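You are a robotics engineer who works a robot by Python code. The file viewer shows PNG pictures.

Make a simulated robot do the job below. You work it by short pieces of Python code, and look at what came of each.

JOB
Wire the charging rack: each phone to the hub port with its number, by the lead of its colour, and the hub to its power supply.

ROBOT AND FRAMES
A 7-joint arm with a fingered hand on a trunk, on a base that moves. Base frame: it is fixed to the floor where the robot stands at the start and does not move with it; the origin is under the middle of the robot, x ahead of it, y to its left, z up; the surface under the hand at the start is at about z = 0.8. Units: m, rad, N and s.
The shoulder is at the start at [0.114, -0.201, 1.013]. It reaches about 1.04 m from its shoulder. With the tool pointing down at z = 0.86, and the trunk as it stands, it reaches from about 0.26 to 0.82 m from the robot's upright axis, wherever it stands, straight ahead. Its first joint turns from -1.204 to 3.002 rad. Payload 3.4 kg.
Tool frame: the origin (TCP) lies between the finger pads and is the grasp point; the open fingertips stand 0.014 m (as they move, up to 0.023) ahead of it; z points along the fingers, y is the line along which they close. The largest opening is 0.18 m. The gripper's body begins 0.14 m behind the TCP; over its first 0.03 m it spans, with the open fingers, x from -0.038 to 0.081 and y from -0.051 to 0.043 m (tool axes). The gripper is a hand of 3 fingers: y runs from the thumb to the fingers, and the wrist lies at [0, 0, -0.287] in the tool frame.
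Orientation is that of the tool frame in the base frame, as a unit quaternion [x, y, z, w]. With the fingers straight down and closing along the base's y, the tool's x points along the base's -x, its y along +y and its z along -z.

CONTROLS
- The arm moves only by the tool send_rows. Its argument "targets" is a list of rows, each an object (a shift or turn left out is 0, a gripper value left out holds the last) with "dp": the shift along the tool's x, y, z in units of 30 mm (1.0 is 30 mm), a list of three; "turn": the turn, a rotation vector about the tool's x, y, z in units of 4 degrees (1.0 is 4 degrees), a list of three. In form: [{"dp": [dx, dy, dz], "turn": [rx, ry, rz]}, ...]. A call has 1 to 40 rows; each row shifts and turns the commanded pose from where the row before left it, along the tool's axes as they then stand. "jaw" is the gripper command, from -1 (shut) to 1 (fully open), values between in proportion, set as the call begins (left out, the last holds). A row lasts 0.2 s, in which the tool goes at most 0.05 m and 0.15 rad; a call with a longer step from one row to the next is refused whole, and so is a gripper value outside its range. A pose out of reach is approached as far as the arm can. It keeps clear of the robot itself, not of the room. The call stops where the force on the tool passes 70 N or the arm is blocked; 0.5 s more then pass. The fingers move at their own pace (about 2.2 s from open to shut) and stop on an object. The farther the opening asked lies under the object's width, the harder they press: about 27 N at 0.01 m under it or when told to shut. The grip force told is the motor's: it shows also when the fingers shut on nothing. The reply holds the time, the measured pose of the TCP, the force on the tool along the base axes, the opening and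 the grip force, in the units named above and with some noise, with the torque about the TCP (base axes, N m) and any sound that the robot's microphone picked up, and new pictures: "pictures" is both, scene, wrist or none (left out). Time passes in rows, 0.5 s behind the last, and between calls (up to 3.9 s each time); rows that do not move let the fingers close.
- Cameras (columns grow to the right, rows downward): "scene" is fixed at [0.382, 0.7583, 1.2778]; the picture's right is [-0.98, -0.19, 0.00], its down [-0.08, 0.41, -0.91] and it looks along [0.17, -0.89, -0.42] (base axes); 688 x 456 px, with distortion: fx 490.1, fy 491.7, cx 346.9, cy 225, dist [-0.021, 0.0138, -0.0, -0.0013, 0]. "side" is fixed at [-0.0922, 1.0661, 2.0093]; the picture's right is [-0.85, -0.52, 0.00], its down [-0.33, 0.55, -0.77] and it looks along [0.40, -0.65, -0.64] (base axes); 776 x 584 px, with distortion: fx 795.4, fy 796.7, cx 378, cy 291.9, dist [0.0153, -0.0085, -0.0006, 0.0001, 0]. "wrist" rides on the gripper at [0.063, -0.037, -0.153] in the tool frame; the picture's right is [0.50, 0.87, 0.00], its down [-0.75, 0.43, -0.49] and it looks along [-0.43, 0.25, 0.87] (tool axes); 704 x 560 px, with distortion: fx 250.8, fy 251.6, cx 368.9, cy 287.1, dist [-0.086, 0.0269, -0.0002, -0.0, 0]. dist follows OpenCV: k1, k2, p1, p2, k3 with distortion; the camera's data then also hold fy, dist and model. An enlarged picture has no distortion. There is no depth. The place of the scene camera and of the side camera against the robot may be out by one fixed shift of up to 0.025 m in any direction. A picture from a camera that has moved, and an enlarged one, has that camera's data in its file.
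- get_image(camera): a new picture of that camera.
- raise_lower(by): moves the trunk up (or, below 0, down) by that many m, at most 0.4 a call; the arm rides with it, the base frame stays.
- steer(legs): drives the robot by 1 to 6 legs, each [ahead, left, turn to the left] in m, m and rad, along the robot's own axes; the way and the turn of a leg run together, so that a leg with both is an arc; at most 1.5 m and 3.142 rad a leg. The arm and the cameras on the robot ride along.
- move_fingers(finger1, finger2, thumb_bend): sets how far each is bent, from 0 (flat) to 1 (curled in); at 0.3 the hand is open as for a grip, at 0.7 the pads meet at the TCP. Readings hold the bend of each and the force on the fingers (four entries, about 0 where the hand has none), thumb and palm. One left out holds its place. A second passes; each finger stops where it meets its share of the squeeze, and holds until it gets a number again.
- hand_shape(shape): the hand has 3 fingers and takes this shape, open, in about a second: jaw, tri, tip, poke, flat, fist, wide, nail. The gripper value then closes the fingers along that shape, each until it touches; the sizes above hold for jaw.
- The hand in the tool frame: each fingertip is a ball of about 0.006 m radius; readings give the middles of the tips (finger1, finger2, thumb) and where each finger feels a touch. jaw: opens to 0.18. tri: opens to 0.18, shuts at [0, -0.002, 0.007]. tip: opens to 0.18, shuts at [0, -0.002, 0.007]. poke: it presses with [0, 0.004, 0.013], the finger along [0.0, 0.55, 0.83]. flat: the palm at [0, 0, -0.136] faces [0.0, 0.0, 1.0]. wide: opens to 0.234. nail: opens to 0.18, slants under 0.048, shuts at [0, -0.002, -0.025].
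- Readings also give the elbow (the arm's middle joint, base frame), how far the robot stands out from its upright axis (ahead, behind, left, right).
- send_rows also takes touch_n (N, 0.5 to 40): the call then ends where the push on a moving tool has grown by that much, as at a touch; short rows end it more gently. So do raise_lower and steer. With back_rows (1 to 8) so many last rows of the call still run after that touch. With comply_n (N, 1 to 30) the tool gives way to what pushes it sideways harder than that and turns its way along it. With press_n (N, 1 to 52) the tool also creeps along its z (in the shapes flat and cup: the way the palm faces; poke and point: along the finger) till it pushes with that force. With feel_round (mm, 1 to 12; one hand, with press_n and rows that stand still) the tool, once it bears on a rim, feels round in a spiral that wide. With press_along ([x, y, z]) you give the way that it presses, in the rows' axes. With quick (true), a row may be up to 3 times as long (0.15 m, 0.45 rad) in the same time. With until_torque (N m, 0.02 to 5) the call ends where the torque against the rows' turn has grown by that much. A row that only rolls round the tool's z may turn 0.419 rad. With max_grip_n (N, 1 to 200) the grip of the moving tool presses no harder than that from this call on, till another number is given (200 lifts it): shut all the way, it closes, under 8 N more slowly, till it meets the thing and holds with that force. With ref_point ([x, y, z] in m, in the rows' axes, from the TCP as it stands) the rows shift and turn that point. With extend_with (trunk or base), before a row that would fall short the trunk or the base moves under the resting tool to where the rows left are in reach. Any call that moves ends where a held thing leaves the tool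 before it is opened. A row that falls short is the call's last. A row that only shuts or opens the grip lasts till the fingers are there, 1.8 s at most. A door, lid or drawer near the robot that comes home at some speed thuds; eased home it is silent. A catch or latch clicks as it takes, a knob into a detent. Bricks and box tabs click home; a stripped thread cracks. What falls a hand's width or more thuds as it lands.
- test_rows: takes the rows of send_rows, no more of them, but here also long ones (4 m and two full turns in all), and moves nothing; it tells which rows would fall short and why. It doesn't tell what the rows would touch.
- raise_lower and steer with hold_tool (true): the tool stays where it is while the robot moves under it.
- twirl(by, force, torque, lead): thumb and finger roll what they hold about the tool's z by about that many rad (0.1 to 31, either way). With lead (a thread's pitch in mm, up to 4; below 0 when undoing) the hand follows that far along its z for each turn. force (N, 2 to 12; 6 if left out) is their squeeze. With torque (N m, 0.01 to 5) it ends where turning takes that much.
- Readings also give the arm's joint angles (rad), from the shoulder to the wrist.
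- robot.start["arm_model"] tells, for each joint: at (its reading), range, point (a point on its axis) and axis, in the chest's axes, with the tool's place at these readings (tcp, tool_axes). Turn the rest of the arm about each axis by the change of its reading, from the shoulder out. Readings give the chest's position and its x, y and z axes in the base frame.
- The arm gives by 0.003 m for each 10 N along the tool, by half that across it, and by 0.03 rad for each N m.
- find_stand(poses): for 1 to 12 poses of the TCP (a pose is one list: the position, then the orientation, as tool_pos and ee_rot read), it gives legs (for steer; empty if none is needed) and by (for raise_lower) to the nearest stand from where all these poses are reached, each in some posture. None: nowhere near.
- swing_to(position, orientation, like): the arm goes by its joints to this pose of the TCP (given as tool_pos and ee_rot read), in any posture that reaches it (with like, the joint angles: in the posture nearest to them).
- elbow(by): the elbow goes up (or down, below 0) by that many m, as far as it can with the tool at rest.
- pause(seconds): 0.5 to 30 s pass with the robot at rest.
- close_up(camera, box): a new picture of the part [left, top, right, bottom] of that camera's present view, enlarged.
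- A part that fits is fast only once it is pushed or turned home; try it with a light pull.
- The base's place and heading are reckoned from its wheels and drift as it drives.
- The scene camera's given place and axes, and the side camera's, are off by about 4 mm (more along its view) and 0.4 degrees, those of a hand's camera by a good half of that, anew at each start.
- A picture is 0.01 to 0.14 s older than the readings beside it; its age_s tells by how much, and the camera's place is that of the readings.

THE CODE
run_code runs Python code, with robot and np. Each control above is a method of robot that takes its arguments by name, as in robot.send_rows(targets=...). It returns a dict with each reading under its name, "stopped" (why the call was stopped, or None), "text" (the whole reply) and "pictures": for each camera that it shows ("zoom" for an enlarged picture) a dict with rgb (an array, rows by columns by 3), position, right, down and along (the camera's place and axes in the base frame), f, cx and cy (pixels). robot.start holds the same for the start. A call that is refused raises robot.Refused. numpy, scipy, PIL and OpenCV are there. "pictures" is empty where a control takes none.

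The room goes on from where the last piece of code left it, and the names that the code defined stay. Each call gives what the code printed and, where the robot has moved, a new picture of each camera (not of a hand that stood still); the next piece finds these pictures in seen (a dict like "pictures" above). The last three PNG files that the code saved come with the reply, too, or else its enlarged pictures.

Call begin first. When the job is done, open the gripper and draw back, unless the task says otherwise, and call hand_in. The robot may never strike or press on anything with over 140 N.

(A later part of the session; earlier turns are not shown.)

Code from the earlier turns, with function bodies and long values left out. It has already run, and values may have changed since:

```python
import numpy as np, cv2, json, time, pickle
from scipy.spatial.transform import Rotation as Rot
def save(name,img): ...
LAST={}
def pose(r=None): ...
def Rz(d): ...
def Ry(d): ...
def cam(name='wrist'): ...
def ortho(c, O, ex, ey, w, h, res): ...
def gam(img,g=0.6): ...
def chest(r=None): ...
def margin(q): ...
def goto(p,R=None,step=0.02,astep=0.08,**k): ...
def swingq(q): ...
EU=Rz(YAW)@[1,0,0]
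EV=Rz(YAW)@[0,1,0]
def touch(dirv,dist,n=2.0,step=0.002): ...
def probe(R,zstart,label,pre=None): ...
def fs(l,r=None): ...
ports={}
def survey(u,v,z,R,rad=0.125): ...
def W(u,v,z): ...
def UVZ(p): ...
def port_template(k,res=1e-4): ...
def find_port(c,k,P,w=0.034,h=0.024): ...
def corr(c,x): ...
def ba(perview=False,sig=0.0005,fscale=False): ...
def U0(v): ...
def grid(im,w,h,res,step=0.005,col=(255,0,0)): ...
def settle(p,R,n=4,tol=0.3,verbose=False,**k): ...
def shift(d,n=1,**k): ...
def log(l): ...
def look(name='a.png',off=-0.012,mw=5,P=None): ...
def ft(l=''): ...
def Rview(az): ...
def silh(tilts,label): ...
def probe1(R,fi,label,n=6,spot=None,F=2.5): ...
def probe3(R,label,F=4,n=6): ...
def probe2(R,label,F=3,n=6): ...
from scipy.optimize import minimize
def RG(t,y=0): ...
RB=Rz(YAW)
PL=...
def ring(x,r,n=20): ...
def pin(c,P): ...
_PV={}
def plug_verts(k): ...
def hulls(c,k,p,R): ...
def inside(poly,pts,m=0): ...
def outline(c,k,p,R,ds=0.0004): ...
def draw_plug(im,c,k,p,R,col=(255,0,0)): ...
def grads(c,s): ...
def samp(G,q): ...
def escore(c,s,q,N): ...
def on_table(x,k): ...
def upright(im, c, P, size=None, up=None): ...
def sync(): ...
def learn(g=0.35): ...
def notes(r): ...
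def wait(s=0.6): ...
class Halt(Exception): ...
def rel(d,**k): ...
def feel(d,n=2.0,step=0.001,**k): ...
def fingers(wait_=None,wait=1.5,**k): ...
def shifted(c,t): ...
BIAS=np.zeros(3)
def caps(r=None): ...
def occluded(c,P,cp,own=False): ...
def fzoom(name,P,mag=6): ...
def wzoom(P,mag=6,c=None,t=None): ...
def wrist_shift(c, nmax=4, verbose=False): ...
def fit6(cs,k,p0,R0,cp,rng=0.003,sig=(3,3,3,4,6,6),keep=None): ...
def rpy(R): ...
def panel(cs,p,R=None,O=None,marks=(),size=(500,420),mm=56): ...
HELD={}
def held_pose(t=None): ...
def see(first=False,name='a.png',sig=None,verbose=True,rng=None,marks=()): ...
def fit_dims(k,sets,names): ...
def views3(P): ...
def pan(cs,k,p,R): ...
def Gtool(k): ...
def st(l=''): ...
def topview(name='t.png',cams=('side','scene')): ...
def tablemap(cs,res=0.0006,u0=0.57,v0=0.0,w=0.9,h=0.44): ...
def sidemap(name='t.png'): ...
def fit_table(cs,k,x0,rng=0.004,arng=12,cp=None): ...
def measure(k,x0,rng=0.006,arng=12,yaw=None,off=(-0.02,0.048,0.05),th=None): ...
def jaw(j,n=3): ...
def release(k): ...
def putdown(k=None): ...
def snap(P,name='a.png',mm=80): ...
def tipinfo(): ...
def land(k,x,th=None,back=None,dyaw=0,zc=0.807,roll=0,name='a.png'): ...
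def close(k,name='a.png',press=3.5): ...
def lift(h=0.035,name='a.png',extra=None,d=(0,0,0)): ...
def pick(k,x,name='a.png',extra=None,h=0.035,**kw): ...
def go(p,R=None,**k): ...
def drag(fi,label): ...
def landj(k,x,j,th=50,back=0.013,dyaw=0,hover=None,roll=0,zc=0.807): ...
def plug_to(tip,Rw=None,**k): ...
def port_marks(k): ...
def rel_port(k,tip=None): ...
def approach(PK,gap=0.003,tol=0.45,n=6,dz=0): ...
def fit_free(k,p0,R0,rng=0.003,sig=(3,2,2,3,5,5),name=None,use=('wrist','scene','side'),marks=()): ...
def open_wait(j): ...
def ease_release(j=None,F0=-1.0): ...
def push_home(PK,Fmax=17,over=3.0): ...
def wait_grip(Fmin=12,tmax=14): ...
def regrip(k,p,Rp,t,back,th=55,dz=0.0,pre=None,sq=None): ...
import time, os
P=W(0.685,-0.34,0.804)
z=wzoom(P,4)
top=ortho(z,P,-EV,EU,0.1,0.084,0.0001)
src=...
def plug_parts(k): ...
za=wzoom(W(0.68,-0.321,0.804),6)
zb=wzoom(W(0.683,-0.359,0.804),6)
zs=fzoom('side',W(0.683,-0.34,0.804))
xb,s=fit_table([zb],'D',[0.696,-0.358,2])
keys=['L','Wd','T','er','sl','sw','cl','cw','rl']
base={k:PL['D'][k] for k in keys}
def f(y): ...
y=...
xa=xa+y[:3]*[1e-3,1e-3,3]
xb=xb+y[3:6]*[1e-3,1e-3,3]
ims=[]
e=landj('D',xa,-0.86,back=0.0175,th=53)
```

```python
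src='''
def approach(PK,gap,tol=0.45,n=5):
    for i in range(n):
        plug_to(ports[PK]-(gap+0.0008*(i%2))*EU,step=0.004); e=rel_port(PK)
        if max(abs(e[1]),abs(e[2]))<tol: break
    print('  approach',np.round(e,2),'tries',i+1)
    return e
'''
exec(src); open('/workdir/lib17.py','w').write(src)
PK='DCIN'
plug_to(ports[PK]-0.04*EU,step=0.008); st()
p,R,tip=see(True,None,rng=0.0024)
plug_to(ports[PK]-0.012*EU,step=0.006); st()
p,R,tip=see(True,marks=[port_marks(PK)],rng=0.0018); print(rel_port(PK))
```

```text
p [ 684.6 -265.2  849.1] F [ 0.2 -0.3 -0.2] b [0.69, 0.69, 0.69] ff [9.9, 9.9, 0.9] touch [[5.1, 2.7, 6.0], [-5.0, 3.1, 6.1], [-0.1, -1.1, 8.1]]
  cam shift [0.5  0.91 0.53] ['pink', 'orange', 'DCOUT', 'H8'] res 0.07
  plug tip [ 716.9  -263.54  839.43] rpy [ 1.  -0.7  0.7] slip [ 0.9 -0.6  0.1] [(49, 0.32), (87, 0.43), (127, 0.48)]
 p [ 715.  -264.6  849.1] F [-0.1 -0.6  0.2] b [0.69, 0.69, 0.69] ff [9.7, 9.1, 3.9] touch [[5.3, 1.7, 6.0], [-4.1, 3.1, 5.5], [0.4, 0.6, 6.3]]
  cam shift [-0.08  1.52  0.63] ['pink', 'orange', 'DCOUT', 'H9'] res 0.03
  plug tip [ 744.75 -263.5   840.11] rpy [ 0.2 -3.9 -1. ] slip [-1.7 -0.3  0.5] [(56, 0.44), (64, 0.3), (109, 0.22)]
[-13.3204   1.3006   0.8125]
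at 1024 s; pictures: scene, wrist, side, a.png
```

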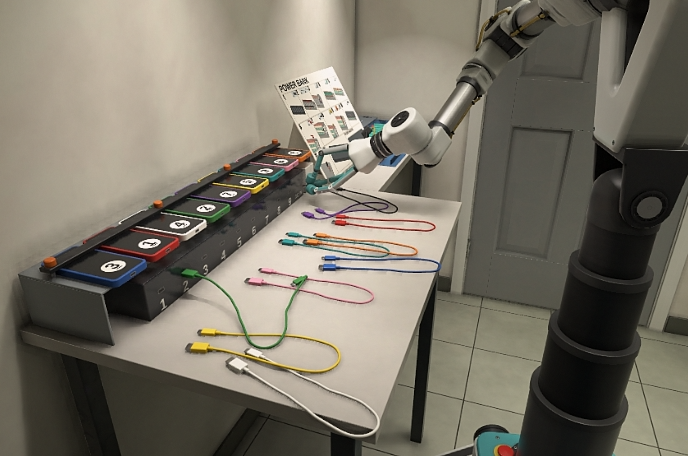

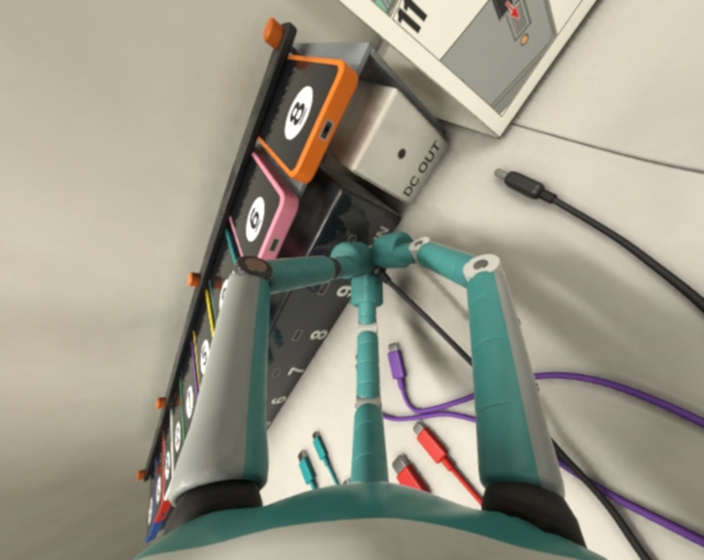

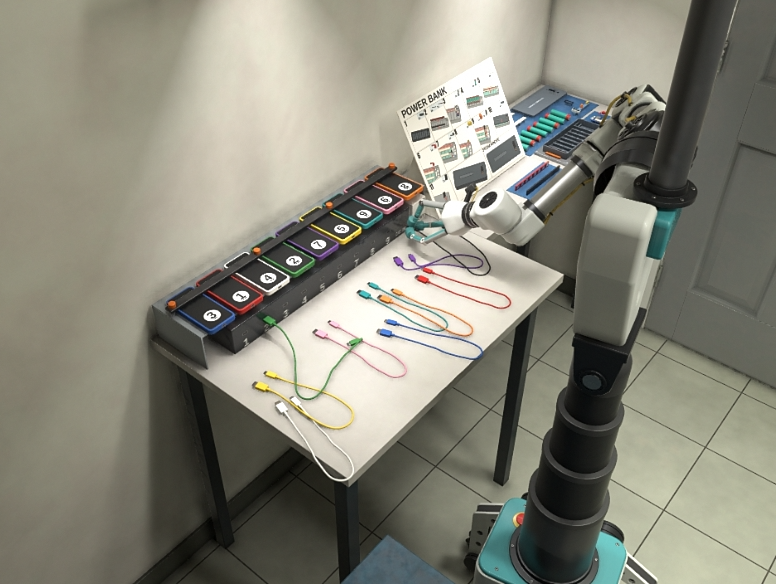

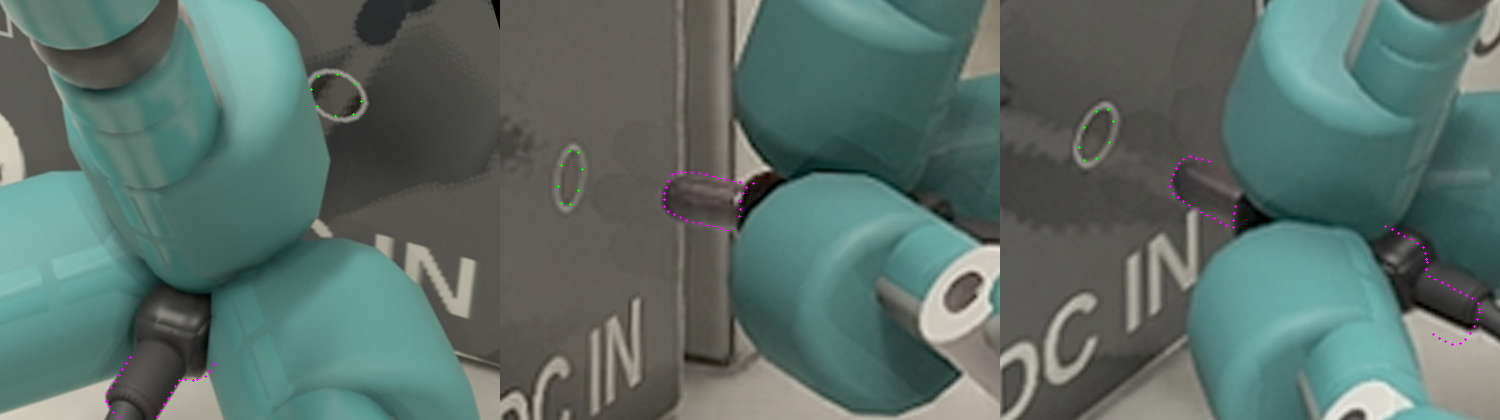

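```python
src='''
def carry(c,T0,T1):
    (p0,R0),(p1,R1)=T0,T1; M=R1@R0.T; d=dict(c)
    d['position']=p1+M@(np.array(c['position'])-p0)
    for k in ('right','down','along'): d[k]=M@np.array(c[k])
    return d
def see(first=False,name='a.png',sig=None,verbose=True,rng=None,marks=(),joint=0,use=('wrist','scene','side')):
    k=HELD['k']; c=cam(); t,n=wrist_shift(c,verbose=False)
    if n==0: t=HELD.get('t',BIAS)
    p0,R0=held_pose(t); ctr=p0-0.006*R0[:,0]; pt,Rt=pose(); T=(pt+t,Rt)
    cs=[wzoom(ctr,6,c,t) if u=='wrist' else fzoom(u,ctr) for u in use]
    old=[carry(x,T0,T) for xs,T0 in HELD.get('obs',[])[-joint:] for x in xs] if joint else []
    sg=sig or ((3,2,2,3,5,5) if first else (1.5,1,1,2,3,3))
    if k=='D': sg=sg[:3]+(sg[3]*4,)+sg[4:]
    p,R,q,O=fit6(cs+old,k,p0,R0,caps(),rng=(0.0042 if first else 0.0012) if rng is None else rng,sig=sg)
    HELD.setdefault('obs',[]).append((cs,T))
    oldp=HELD['p'].copy(); HELD['p']=Rt.T@(p-t-pt); HELD['R']=Rt.T@R; HELD['t']=t
    tip=p+R[:,0]*PL[k]['sl']/1000
    if verbose: print('  t',np.round(UVZ(t)*1000,1),n,'tip',np.round(UVZ(tip)*1000,2),'rpy',rpy(R),'slip',np.round(R.T@Rt@(HELD['p']-oldp)*1000,1),[x[1] for x in q])
    HELD['img']=panel(cs,p,R,O,marks); HELD['cs']=cs
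    if name: save(name,HELD['img'])
    return p,R,tip
'''
exec(src); open('/workdir/lib18.py','w').write(src)
plug_to(ports[PK]-0.06*EU+[0,0,-0.005],step=0.008); st()
p,R,tip=see(True,None,rng=0.0024,use=('scene','side')); i1=HELD['img']
plug_to(ports[PK]-0.05*EU,RB@Rz(25),step=0.008); st()
p,R,tip=see(True,None,rng=0.0018,joint=1); i2=HELD['img']
plug_to(ports[PK]-0.045*EU,step=0.008); st()
p,R,tip=see(True,None,rng=0.0012,joint=2); i3=HELD['img']
save('a.png',np.vstack([i2,i3]))
```

```text
p [ 668.7 -265.7  844.4] F [ 0.1  0.1 -0. ] b [0.69, 0.69, 0.69] ff [8.7, 8.7, 0.6] touch [[5.1, 3.0, 6.4], [-5.0, 3.0, 6.6], [0.7, -1.2, 8.6]]
  t [1.  0.5 0.6] 4 tip [ 700.67 -266.01  832.07] rpy [10.5  2.7  1.6] slip [ 1.9 -1.5 -0.5] [0.59, 0.55]
 p [ 676.5 -277.   849.5] F [-0.2  0.   0. ] b [0.69, 0.69, 0.69] ff [12.2, 12.3, 2.2] touch [[4.9, 3.6, 5.6], [-5.6, 2.4, 5.3], [-0.3, 0.1, 6.9]]
  t [0.3 2.1 0.7] 4 tip [ 706.43 -266.99  839.12] rpy [14.2  1.5 20.9] slip [-1.3 -1.   0.3] [0.34, 0.45, 0.44, 0.44, 0.38]
 p [ 683.1 -261.7  848. ] F [0.1 0.1 0.1] b [0.69, 0.69, 0.69] ff [9.9, 9.9, 0.6] touch [[4.5, 3.8, 6.1], [-5.1, 4.5, 6.7], [-0.3, 0.2, 7.6]]
  t [ 0.9 -0.1  1. ] 4 tip [ 714.75 -267.34  840.07] rpy [18.2 -0.6 -4.4] slip [-0.   0.9 -0.2] [0.24, 0.28, 0.41, 0.39, 0.37, 0.08, 0.45, 0.4]
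at 1032 s; pictures: scene, wrist, side, a.png
```

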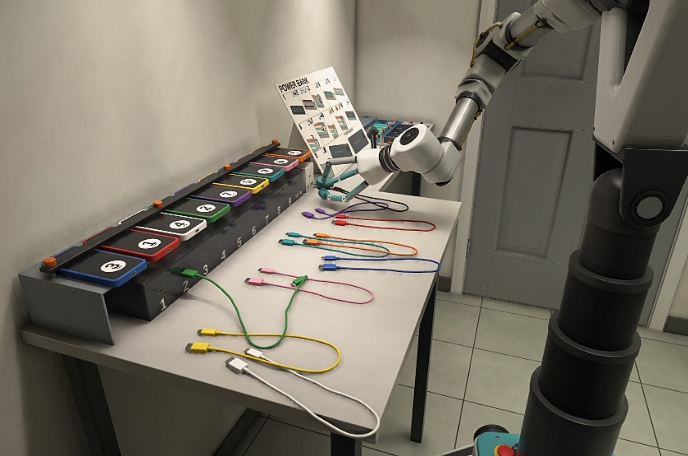

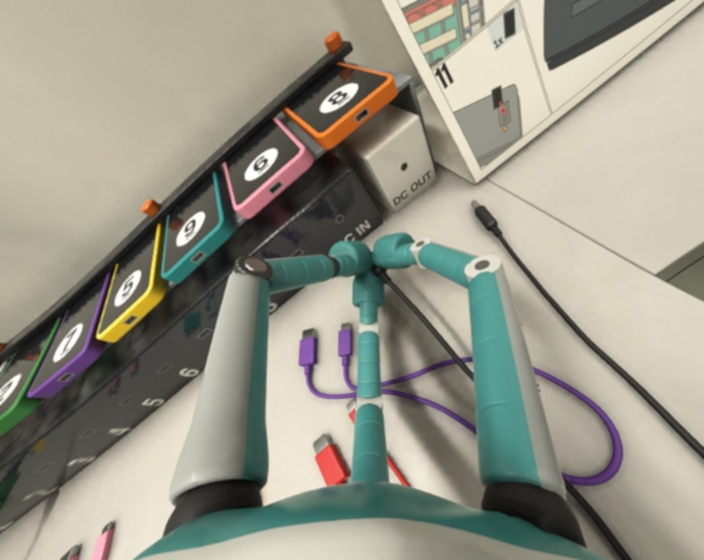

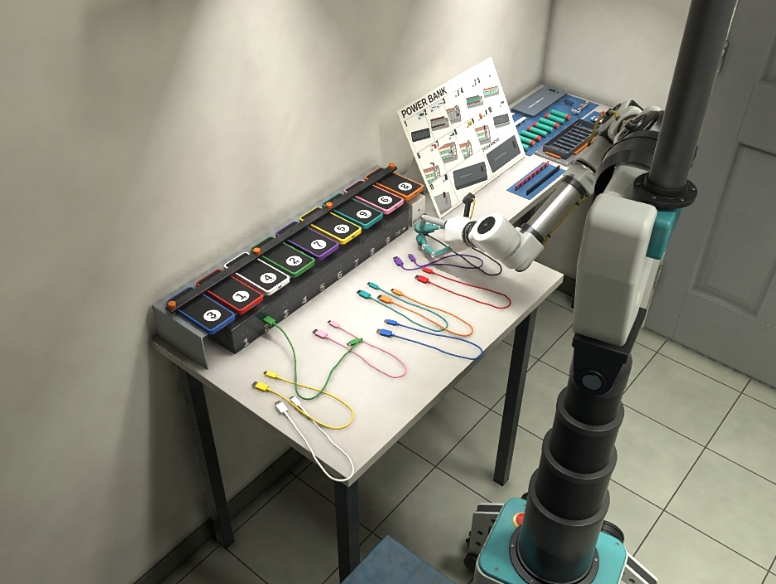

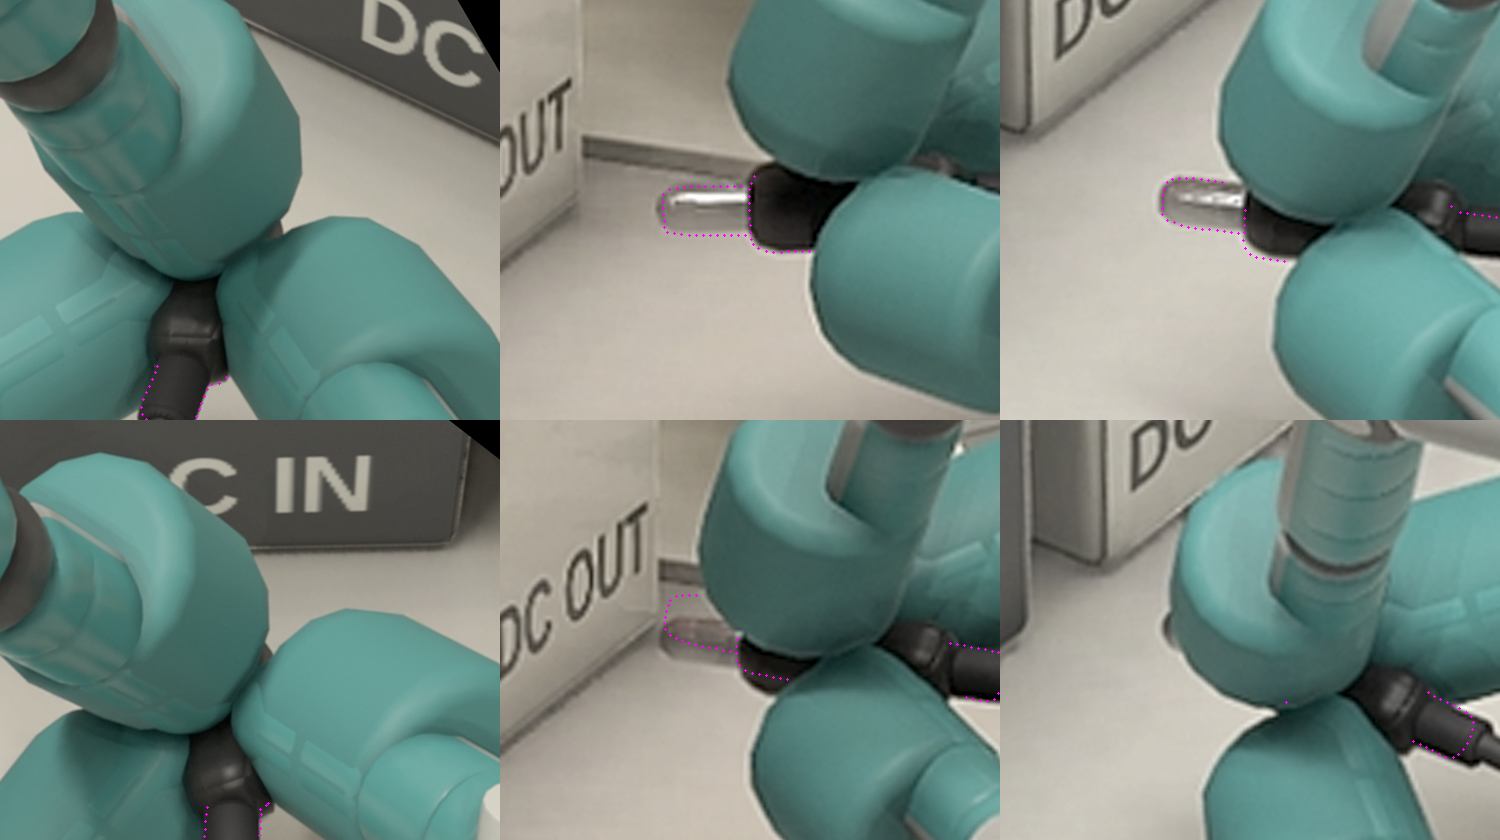

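```python
src='''
def plug_to(tip,Rw=None,**k):
    Rw=RB@Rz(-0.1) if Rw is None else Rw
    if HELD['k']=='D':
        Rn=Rw@RB.T@RG(53,0); a=Rn@HELD['R'][:,0]; b=Rw[:,0]; ax=np.cross(a,b)
        R=Rot.from_rotvec(ax/max(np.linalg.norm(ax),1e-9)*np.arccos(np.clip(a@b,-1,1))).as_matrix()@Rn
    else: R=Rw@HELD['R'].T
    p=tip-Rw[:,0]*PL[HELD['k']]['sl']/1000-R@HELD['p']-HELD.get('t',BIAS)
    return go(p,R,**k)
'''
exec(src); open('/workdir/lib19.py','w').write(src)
plug_to(ports[PK]-0.045*EU,step=0.008); st()
p,R,tip=see(True,None,rng=0.003,sig=(3,3,3,3,8,6)); i2=HELD['img']
plug_to(ports[PK]-0.035*EU,step=0.008); st()
p,R,tip=see(True,None,rng=0.0012); i3=HELD['img']
print(np.round(Rot.from_matrix(RG(53,0).T@pose()[1]).as_rotvec(degrees=True),1))
save('a.png',np.vstack([i2,i3]))
```

```text
p [ 681.7 -266.   847.5] F [ 0.2  0.5 -0.1] b [0.69, 0.69, 0.69] ff [10.1, 10.0, 0.6] touch [[4.8, 3.4, 6.1], [-4.9, 4.1, 5.8], [0.1, -0.3, 8.3]]
  t [0.8 2.4 0.5] 3 tip [ 712.4  -262.08  838.03] rpy [44.  -0.4  5. ] slip [-1.2 -0.8  0. ] [0.31, 0.46, 0.49]
 p [ 692.1 -265.2  848.9] F [-0.3  0.2  0. ] b [0.69, 0.69, 0.69] ff [9.4, 9.4, 4.6] touch [[5.1, 2.3, 5.4], [-4.8, 1.8, 5.5], [-0.6, 0.2, 6.2]]
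  t [ 0.3  1.  -0.4] 4 tip [ 721.79 -264.06  840.47] rpy [51.8  0.2  0.9] slip [-0.4  2.3  0.5] [0.51, 0.32, 0.42]
[ 5.8 -0.   0.3]
at 1036 s; pictures: scene, wrist, side, a.png
```

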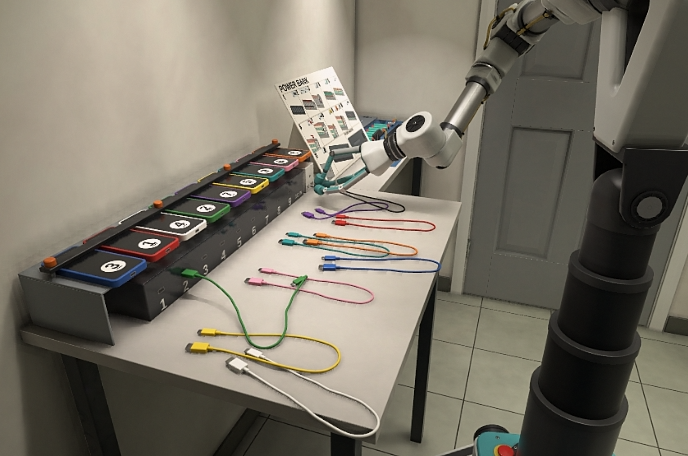

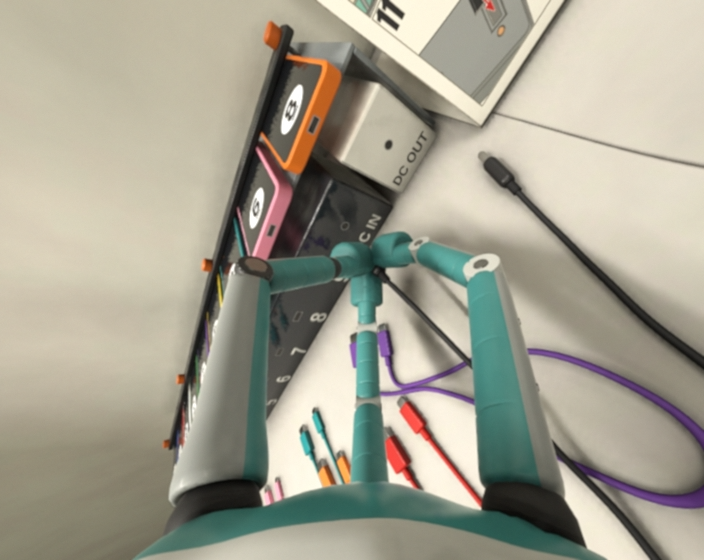

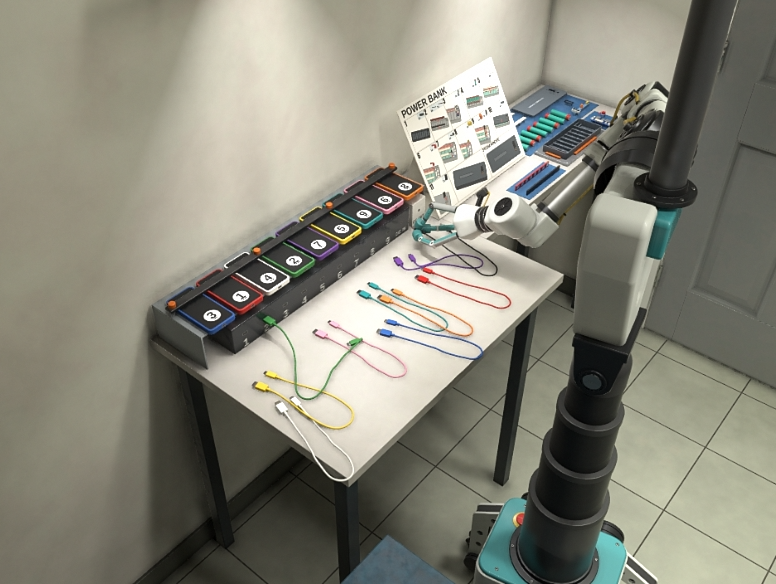

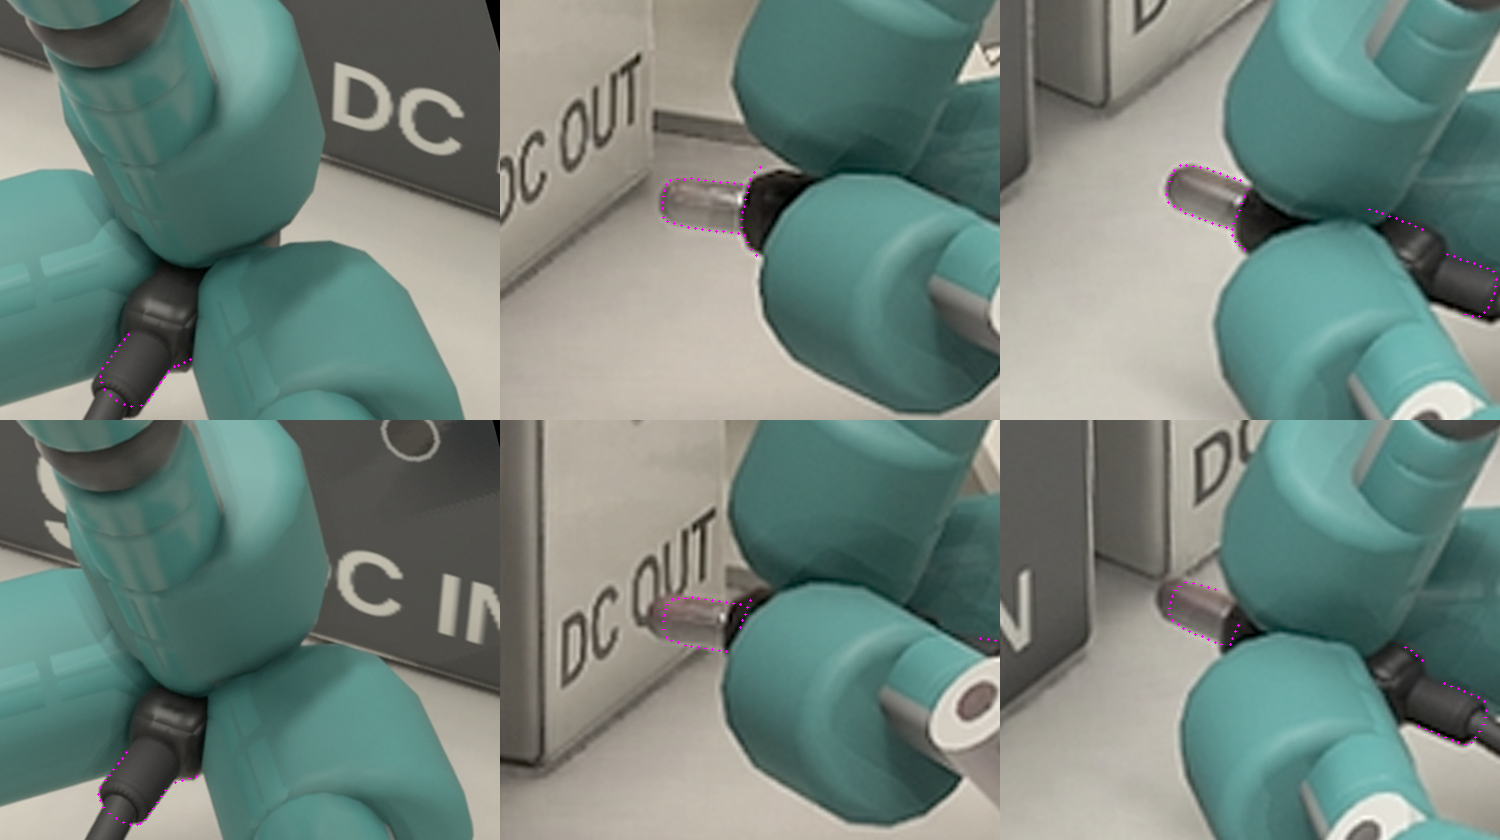

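```python
def unroll():
    Rn=RG(53,0); a=HELD['R'][:,0]; y=Rn.T@EV; y=y-a*(a@y); y/=np.linalg.norm(y); HELD['R']=np.c_[a,y,np.cross(a,y)]
unroll()
approach(PK,0.004); st()
p,R,tip=see(True,None,rng=0.0018,sig=(2,2,2,1,4,4),marks=[port_marks(PK)]); i1=HELD['img']; print(rel_port(PK))
save('a.png',i1)
```

```text
approach [-3.65  0.35 -0.35] tries 1
 p [ 724.7 -265.1  847.4] F [-0.2 -0.1 -0.2] b [0.69, 0.69, 0.74] ff [9.9, 9.9, 2.2] touch [[4.6, 2.8, 5.9], [-4.6, 3.1, 6.0], [-0.6, 1.1, 7.2]]
  t [-0.9  1.  -0.3] 4 tip [ 754.73 -262.21  838.21] rpy [ 2.1 -0.6  2.3] slip [ 1.6  1.8 -1. ] [0.43, 0.31, 0.3]
[-3.3467  2.5907 -1.0871]
at 1039 s; pictures: scene, wrist, side, a.png
```

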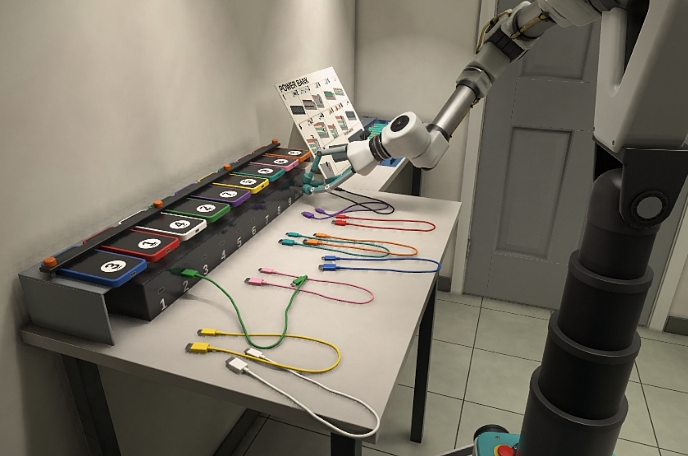

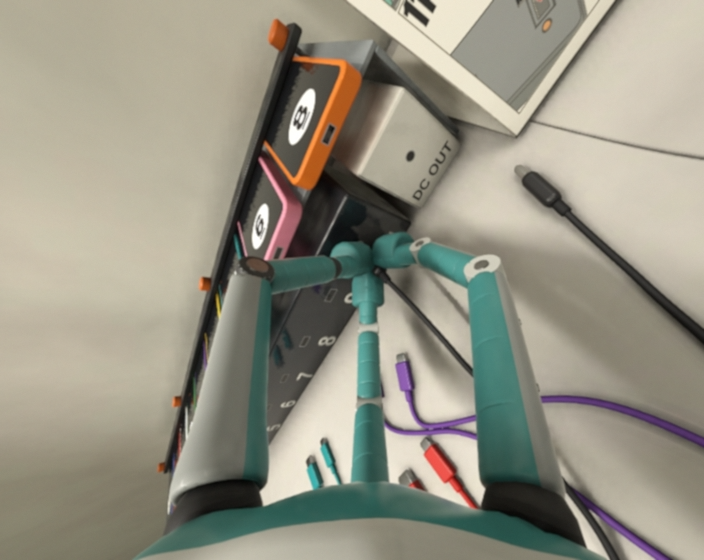

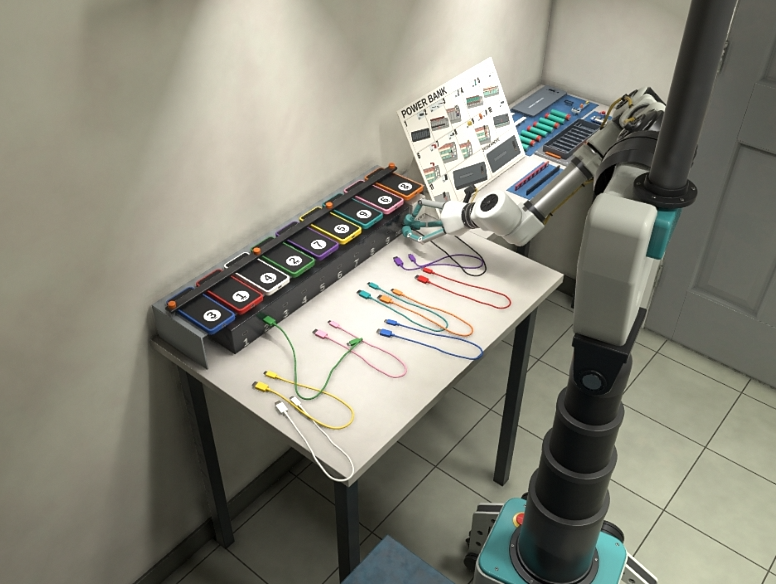

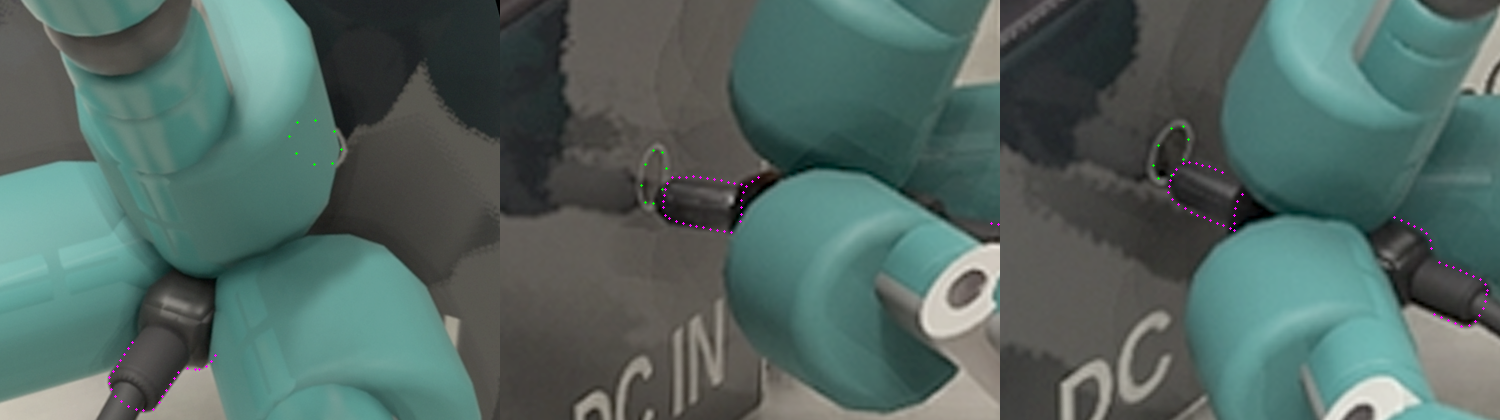

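```python
e=rel_port(PK); rel(W(-0.001,-e[1]/1000,-e[2]/1000),step=0.002); st(); print(rel_port(PK))
s=feel(0.008*EU,2.0); st(s); print(rel_port(PK))
p,R,tip=see(True,None,rng=0.0012,sig=(2,2,2,1,4,4),marks=[port_marks(PK)]); i1=HELD['img']; print(rel_port(PK))
save('a.png',i1)
```

```text
p [ 722.1 -268.1  849.3] F [-0.   0.1  0. ] b [0.69, 0.69, 0.69] ff [9.1, 9.1, 3.9] touch [[5.1, 2.5, 6.6], [-4.7, 2.5, 6.4], [0.2, 2.0, 5.5]]
[-6.0284 -0.4389  0.8129]
stopped in row 7: the force on the tool changed by as much as was asked; the commanded pose now lies on the row's line, as far along as the tool got p [ 725.4 -268.8  848.6] F [-0.6  0.1  0.1] b [0.69, 0.69, 0.74] ff [9.3, 9.2, 1.6] touch [[4.6, 3.7, 6.7], [-4.9, 4.4, 5.9], [0.7, 0.9, 6.6]]
[-2.6862 -1.1527  0.1129]
  t [1.  0.7 1.1] 4 tip [ 755.67 -264.49  840.33] rpy [ 4.4 -1.5  4.2] slip [-1.6  1.5 -0.6] [0.4, 0.34, 0.31]
[-2.4064  0.3105  1.0332]
at 1043 s; pictures: scene, wrist, side, a.png
```

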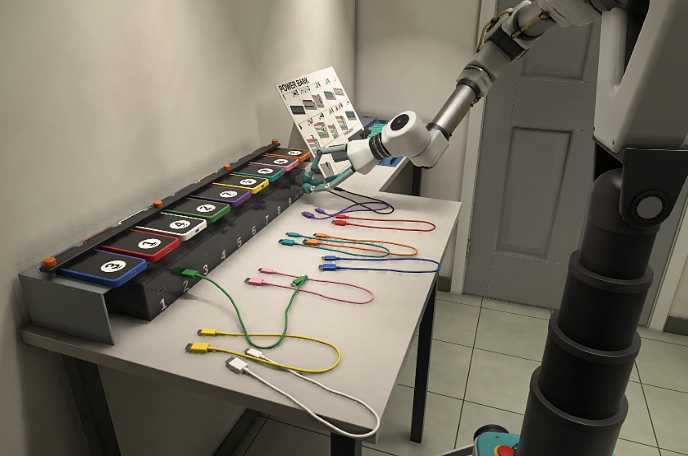

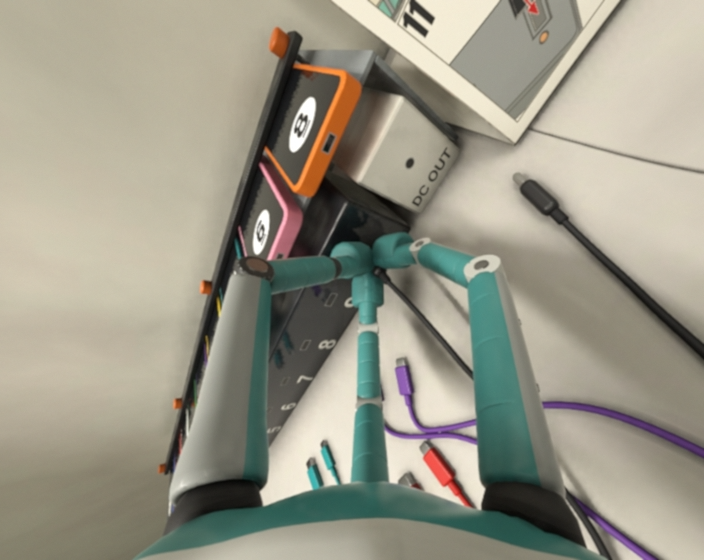

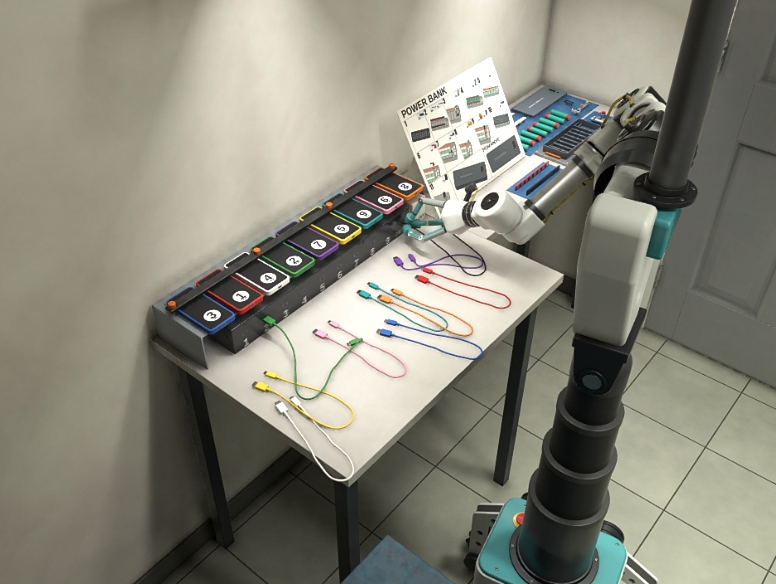

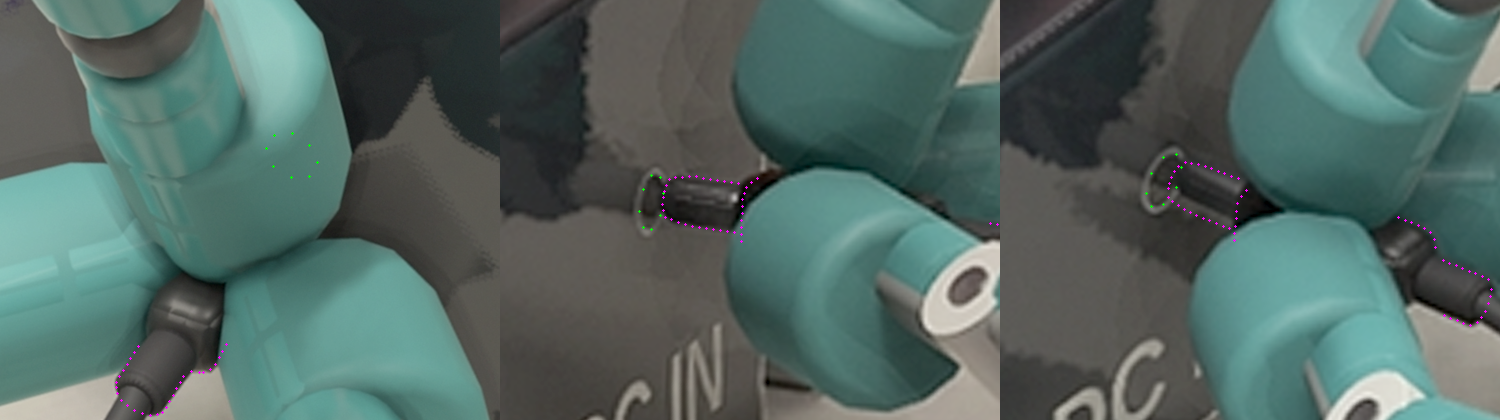

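```python
rel(W(0,0,-0.0007),lrn=False)
for i in range(6):
    rel(0.0012*EU,lrn=False,w=0.5); F=UVZ(LAST['mean force']); print(np.round(rel_port(PK),1),np.round(F,1),LAST['finger forces'])
    if F[0]<-3: break
p,R,tip=see(True,None,rng=0.0012,sig=(2,2,2,1,4,4),marks=[port_marks(PK)]); i1=HELD['img']; print(rel_port(PK))
save('a.png',i1)
```

```text
[-0.3  2.5  1.5] [-0.8  0.7  0.1] [8.0, 8.5, 0.0, 0.1, 2.1, 0.1]
[-0.2  1.8  1.3] [-2.   0.7  0.4] [8.7, 9.1, 0.0, 0.1, 1.5, 0.0]
[0.2 1.8 0.5] [-2.2  0.4  0.6] [11.9, 12.5, 0.0, 0.0, 3.8, 0.0]
[ 0.3  1.5 -0.1] [-2.8  0.7  0.3] [10.5, 11.2, 0.0, 0.0, 1.3, 0.0]
[ 2.7  1.1 -0.4] [-4.3  0.6  0.4] [12.3, 12.6, 0.1, 0.0, 2.4, 0.0]
  t [-0.3  0.9  0.1] 4 tip [ 758.19 -263.42  836.76] rpy [ 5.  -0.3  4.3] slip [-1.3  0.1 -1.1] [0.4, 0.34, 0.37]
[ 0.1141  1.3819 -2.5398]
at 1051 s; pictures: scene, wrist, side, a.png
```

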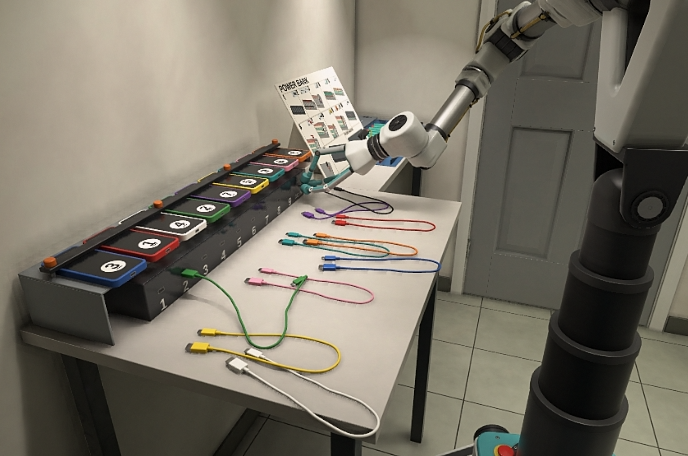

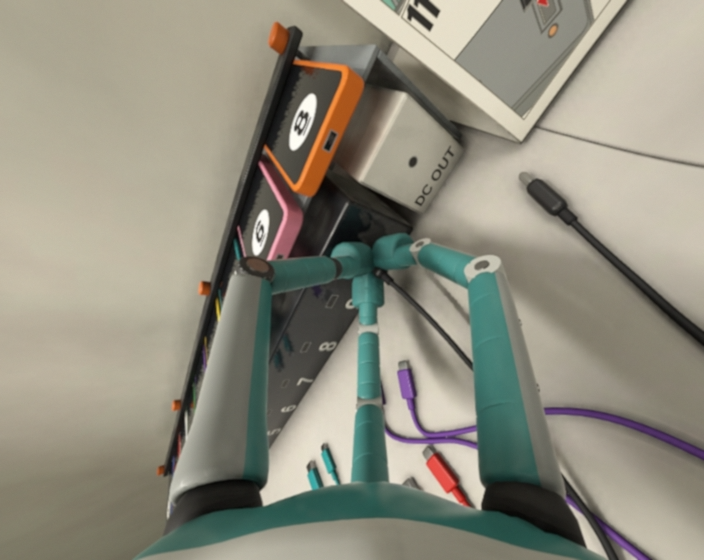

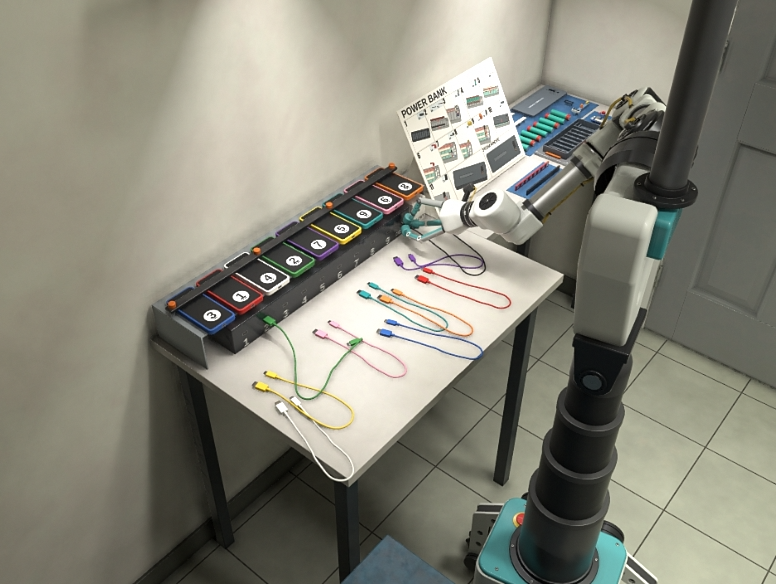

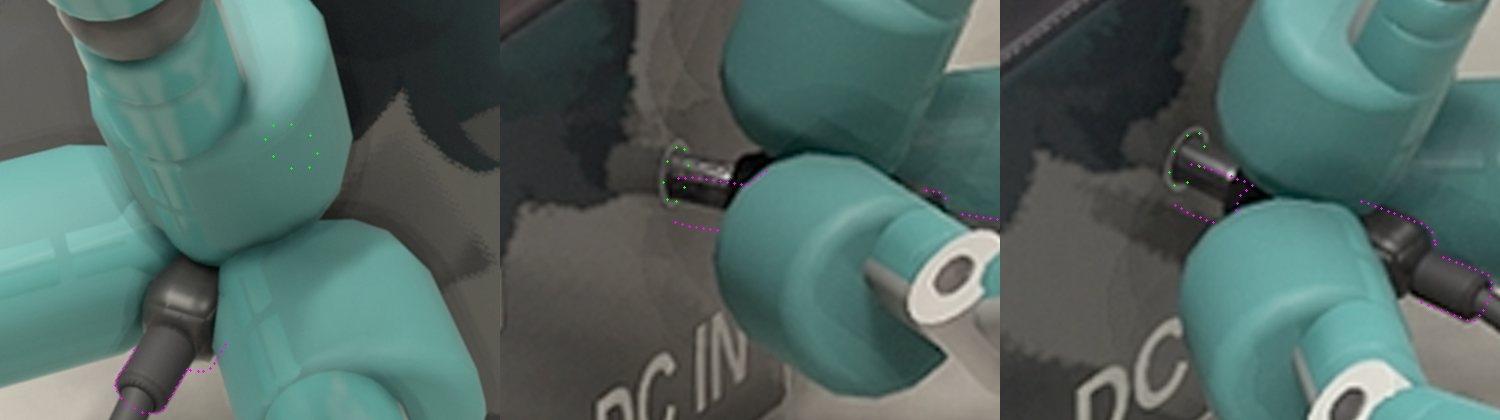

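```python
src='''
def fit_in(PK,k=None,name='a.png',gaps=None,held=True,verbose=True):
    # pose of a plug whose nose is in the socket: gap of the body front, pitch, yaw
    k=k or HELD['k']; c=cam(); t,n=wrist_shift(c)
    if n==0: t=HELD.get('t',BIAS)
    P0=ports[PK]; sl=PL[k]['sl']; ctr=P0-0.014*EU; cp=caps()
    cs=[wzoom(ctr,6,c,t),fzoom('scene',ctr),fzoom('side',ctr)]; wt=[1,0.7,0.7]
    ppm=[x['f']/pin(x,ctr)[1][0]/1000 for x in cs]
    def mk(g,pi,ya):
        R=RB@Rz(ya)@Ry(pi); return P0-R[:,0]*g/1000,R
    def prep(p,R):
        O=[]
        for x in cs:
            P,N,I=outline(x,k,p,R,0.0006); Pw=p+P@R.T; q,_=pin(x,Pw); H,Wd=x['rgb'].shape[:2]
            m=~occluded(x,Pw,cp,x['name']=='wrist')&(q[:,0]>3)&(q[:,1]>3)&(q[:,0]<Wd-4)&(q[:,1]<H-4)&(UVZ(Pw)[:,0]<U0(UVZ(p)[1])-0.0003)
            O.append((P[m],N[m]))
        return O
    best=[]
    for g in (np.arange(0,sl+0.1,0.6) if gaps is None else gaps):
        O=prep(*mk(g,0,0)); N_=sum(w*len(o[0]) for w,o in zip(wt,O))
        for pi in np.arange(-12,12.1,1.5):
            for ya in np.arange(-12,12.1,1.5):
                p,R=mk(g,pi,ya)
                s=sum(w*escore(x,float(np.round(max(0.9,0.3*m),1)),pin(x,p+P@R.T)[0],N).sum() for w,x,m,(P,N) in zip(wt,cs,ppm,O) if len(P))/N_
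                best.append((s-0.00015*(pi*pi+ya*ya),g,pi,ya))
    s,g,pi,ya=max(best); p0,R0=mk(g,pi,ya)
    p,R,q,O=fit6(cs,k,p0,R0,cp,rng=0,sig=(0.8,0.3,0.3,2,1.5,1.5))
    img=panel(cs,p-0.006*R[:,0],R,[(o[0]+[0.006,0,0],) for o in O],[port_marks(PK)],mm=60)
    if name: save(name,img)
    e=rel_port(PK,p)
    if verbose: print('  in',PK,'front',np.round(e,2),'rpy',rpy(R),[x[1] for x in q],'t',np.round(UVZ(t)*1000,1))
    if held: pt,Rt=pose(); HELD.update(p=Rt.T@(p-t-pt),R=Rt.T@R,t=t)
    return p,R,t,img
def straighten(PK,p,R,back):
    e=rel_port(PK,p-back*R[:,0]); rel(W(0,-e[1]/1000,-e[2]/1000),step=0.001,lrn=False); st('  straightened '+str(np.round(e,1)))
'''
exec(src); open('/workdir/lib20.py','w').write(src)
t0=time.time(); p,R,t,img=fit_in(PK); print(time.time()-t0)
```

```text
in DCIN front [-9.1  -0.27 -0.73] rpy [-0.3 -4.8  2.1] [0.43, 0.3, 0.37] t [-0.3  0.9  0.1]
16.276108980178833
at 1051 s; pictures: a.png
```

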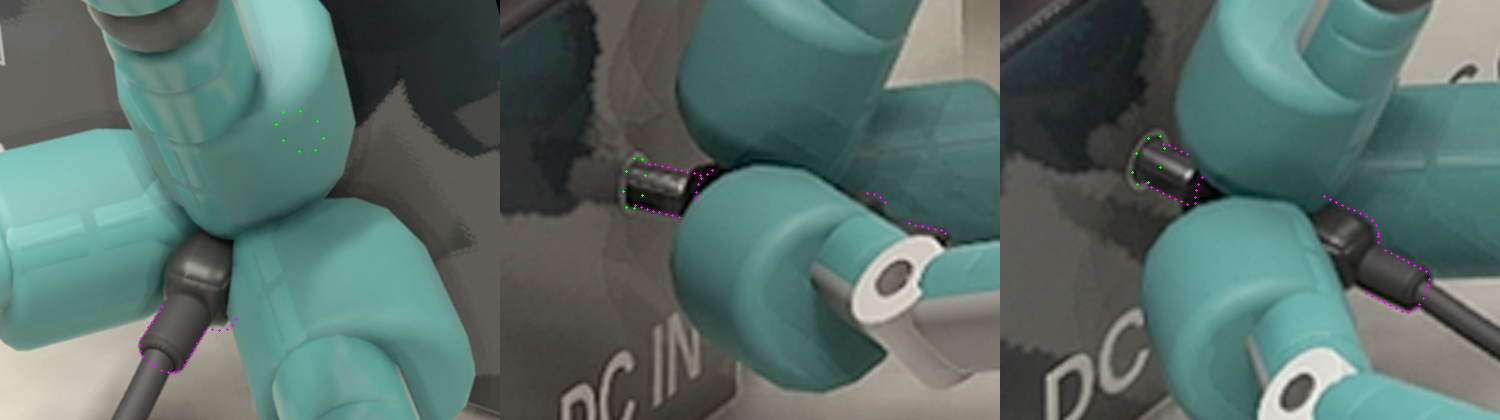

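```python
straighten(PK,p,R,0.0165)
for i in range(5):
    rel(0.0012*EU,lrn=False,w=0.5); F=UVZ(LAST['mean force']); print(np.round(rel_port(PK),1),np.round(F,1),LAST['finger forces'],LAST['bend'])
    if F[0]<-7: break
p,R,t,img=fit_in(PK)
```

```text
straightened [-25.5  -0.9  -2.1] p [ 730.6 -266.9  849.7] F [-3.8  0.3  0.6] b [0.69, 0.69, 0.69] ff [10.6, 11.1, 0.4] touch [[5.0, 3.0, 6.4], [-5.2, 2.5, 6.5], None]
[1.  1.2 2.9] [-5.3  0.2  1. ] [11.2, 11.8, 0.1, 0.0, 4.7, 0.0] [0.69, 0.69, 0.76]
[ 2.9 -0.3  1.3] [-5.9  0.4  0.6] [10.8, 11.6, 0.1, 0.0, 2.5, 0.1] [0.69, 0.69, 0.75]
[2.1 0.9 1.9] [-7.3  0.2  1. ] [12.3, 12.6, 0.0, 0.1, 2.6, 0.0] [0.69, 0.69, 0.74]
  in DCIN front [-7.77 -0.21  0.15] rpy [ 0.1 -0.3  2.4] [0.43, 0.38, 0.38] t [ 0.2 -0.6  0.8]
at 1057 s; pictures: scene, wrist, side, a.png
```

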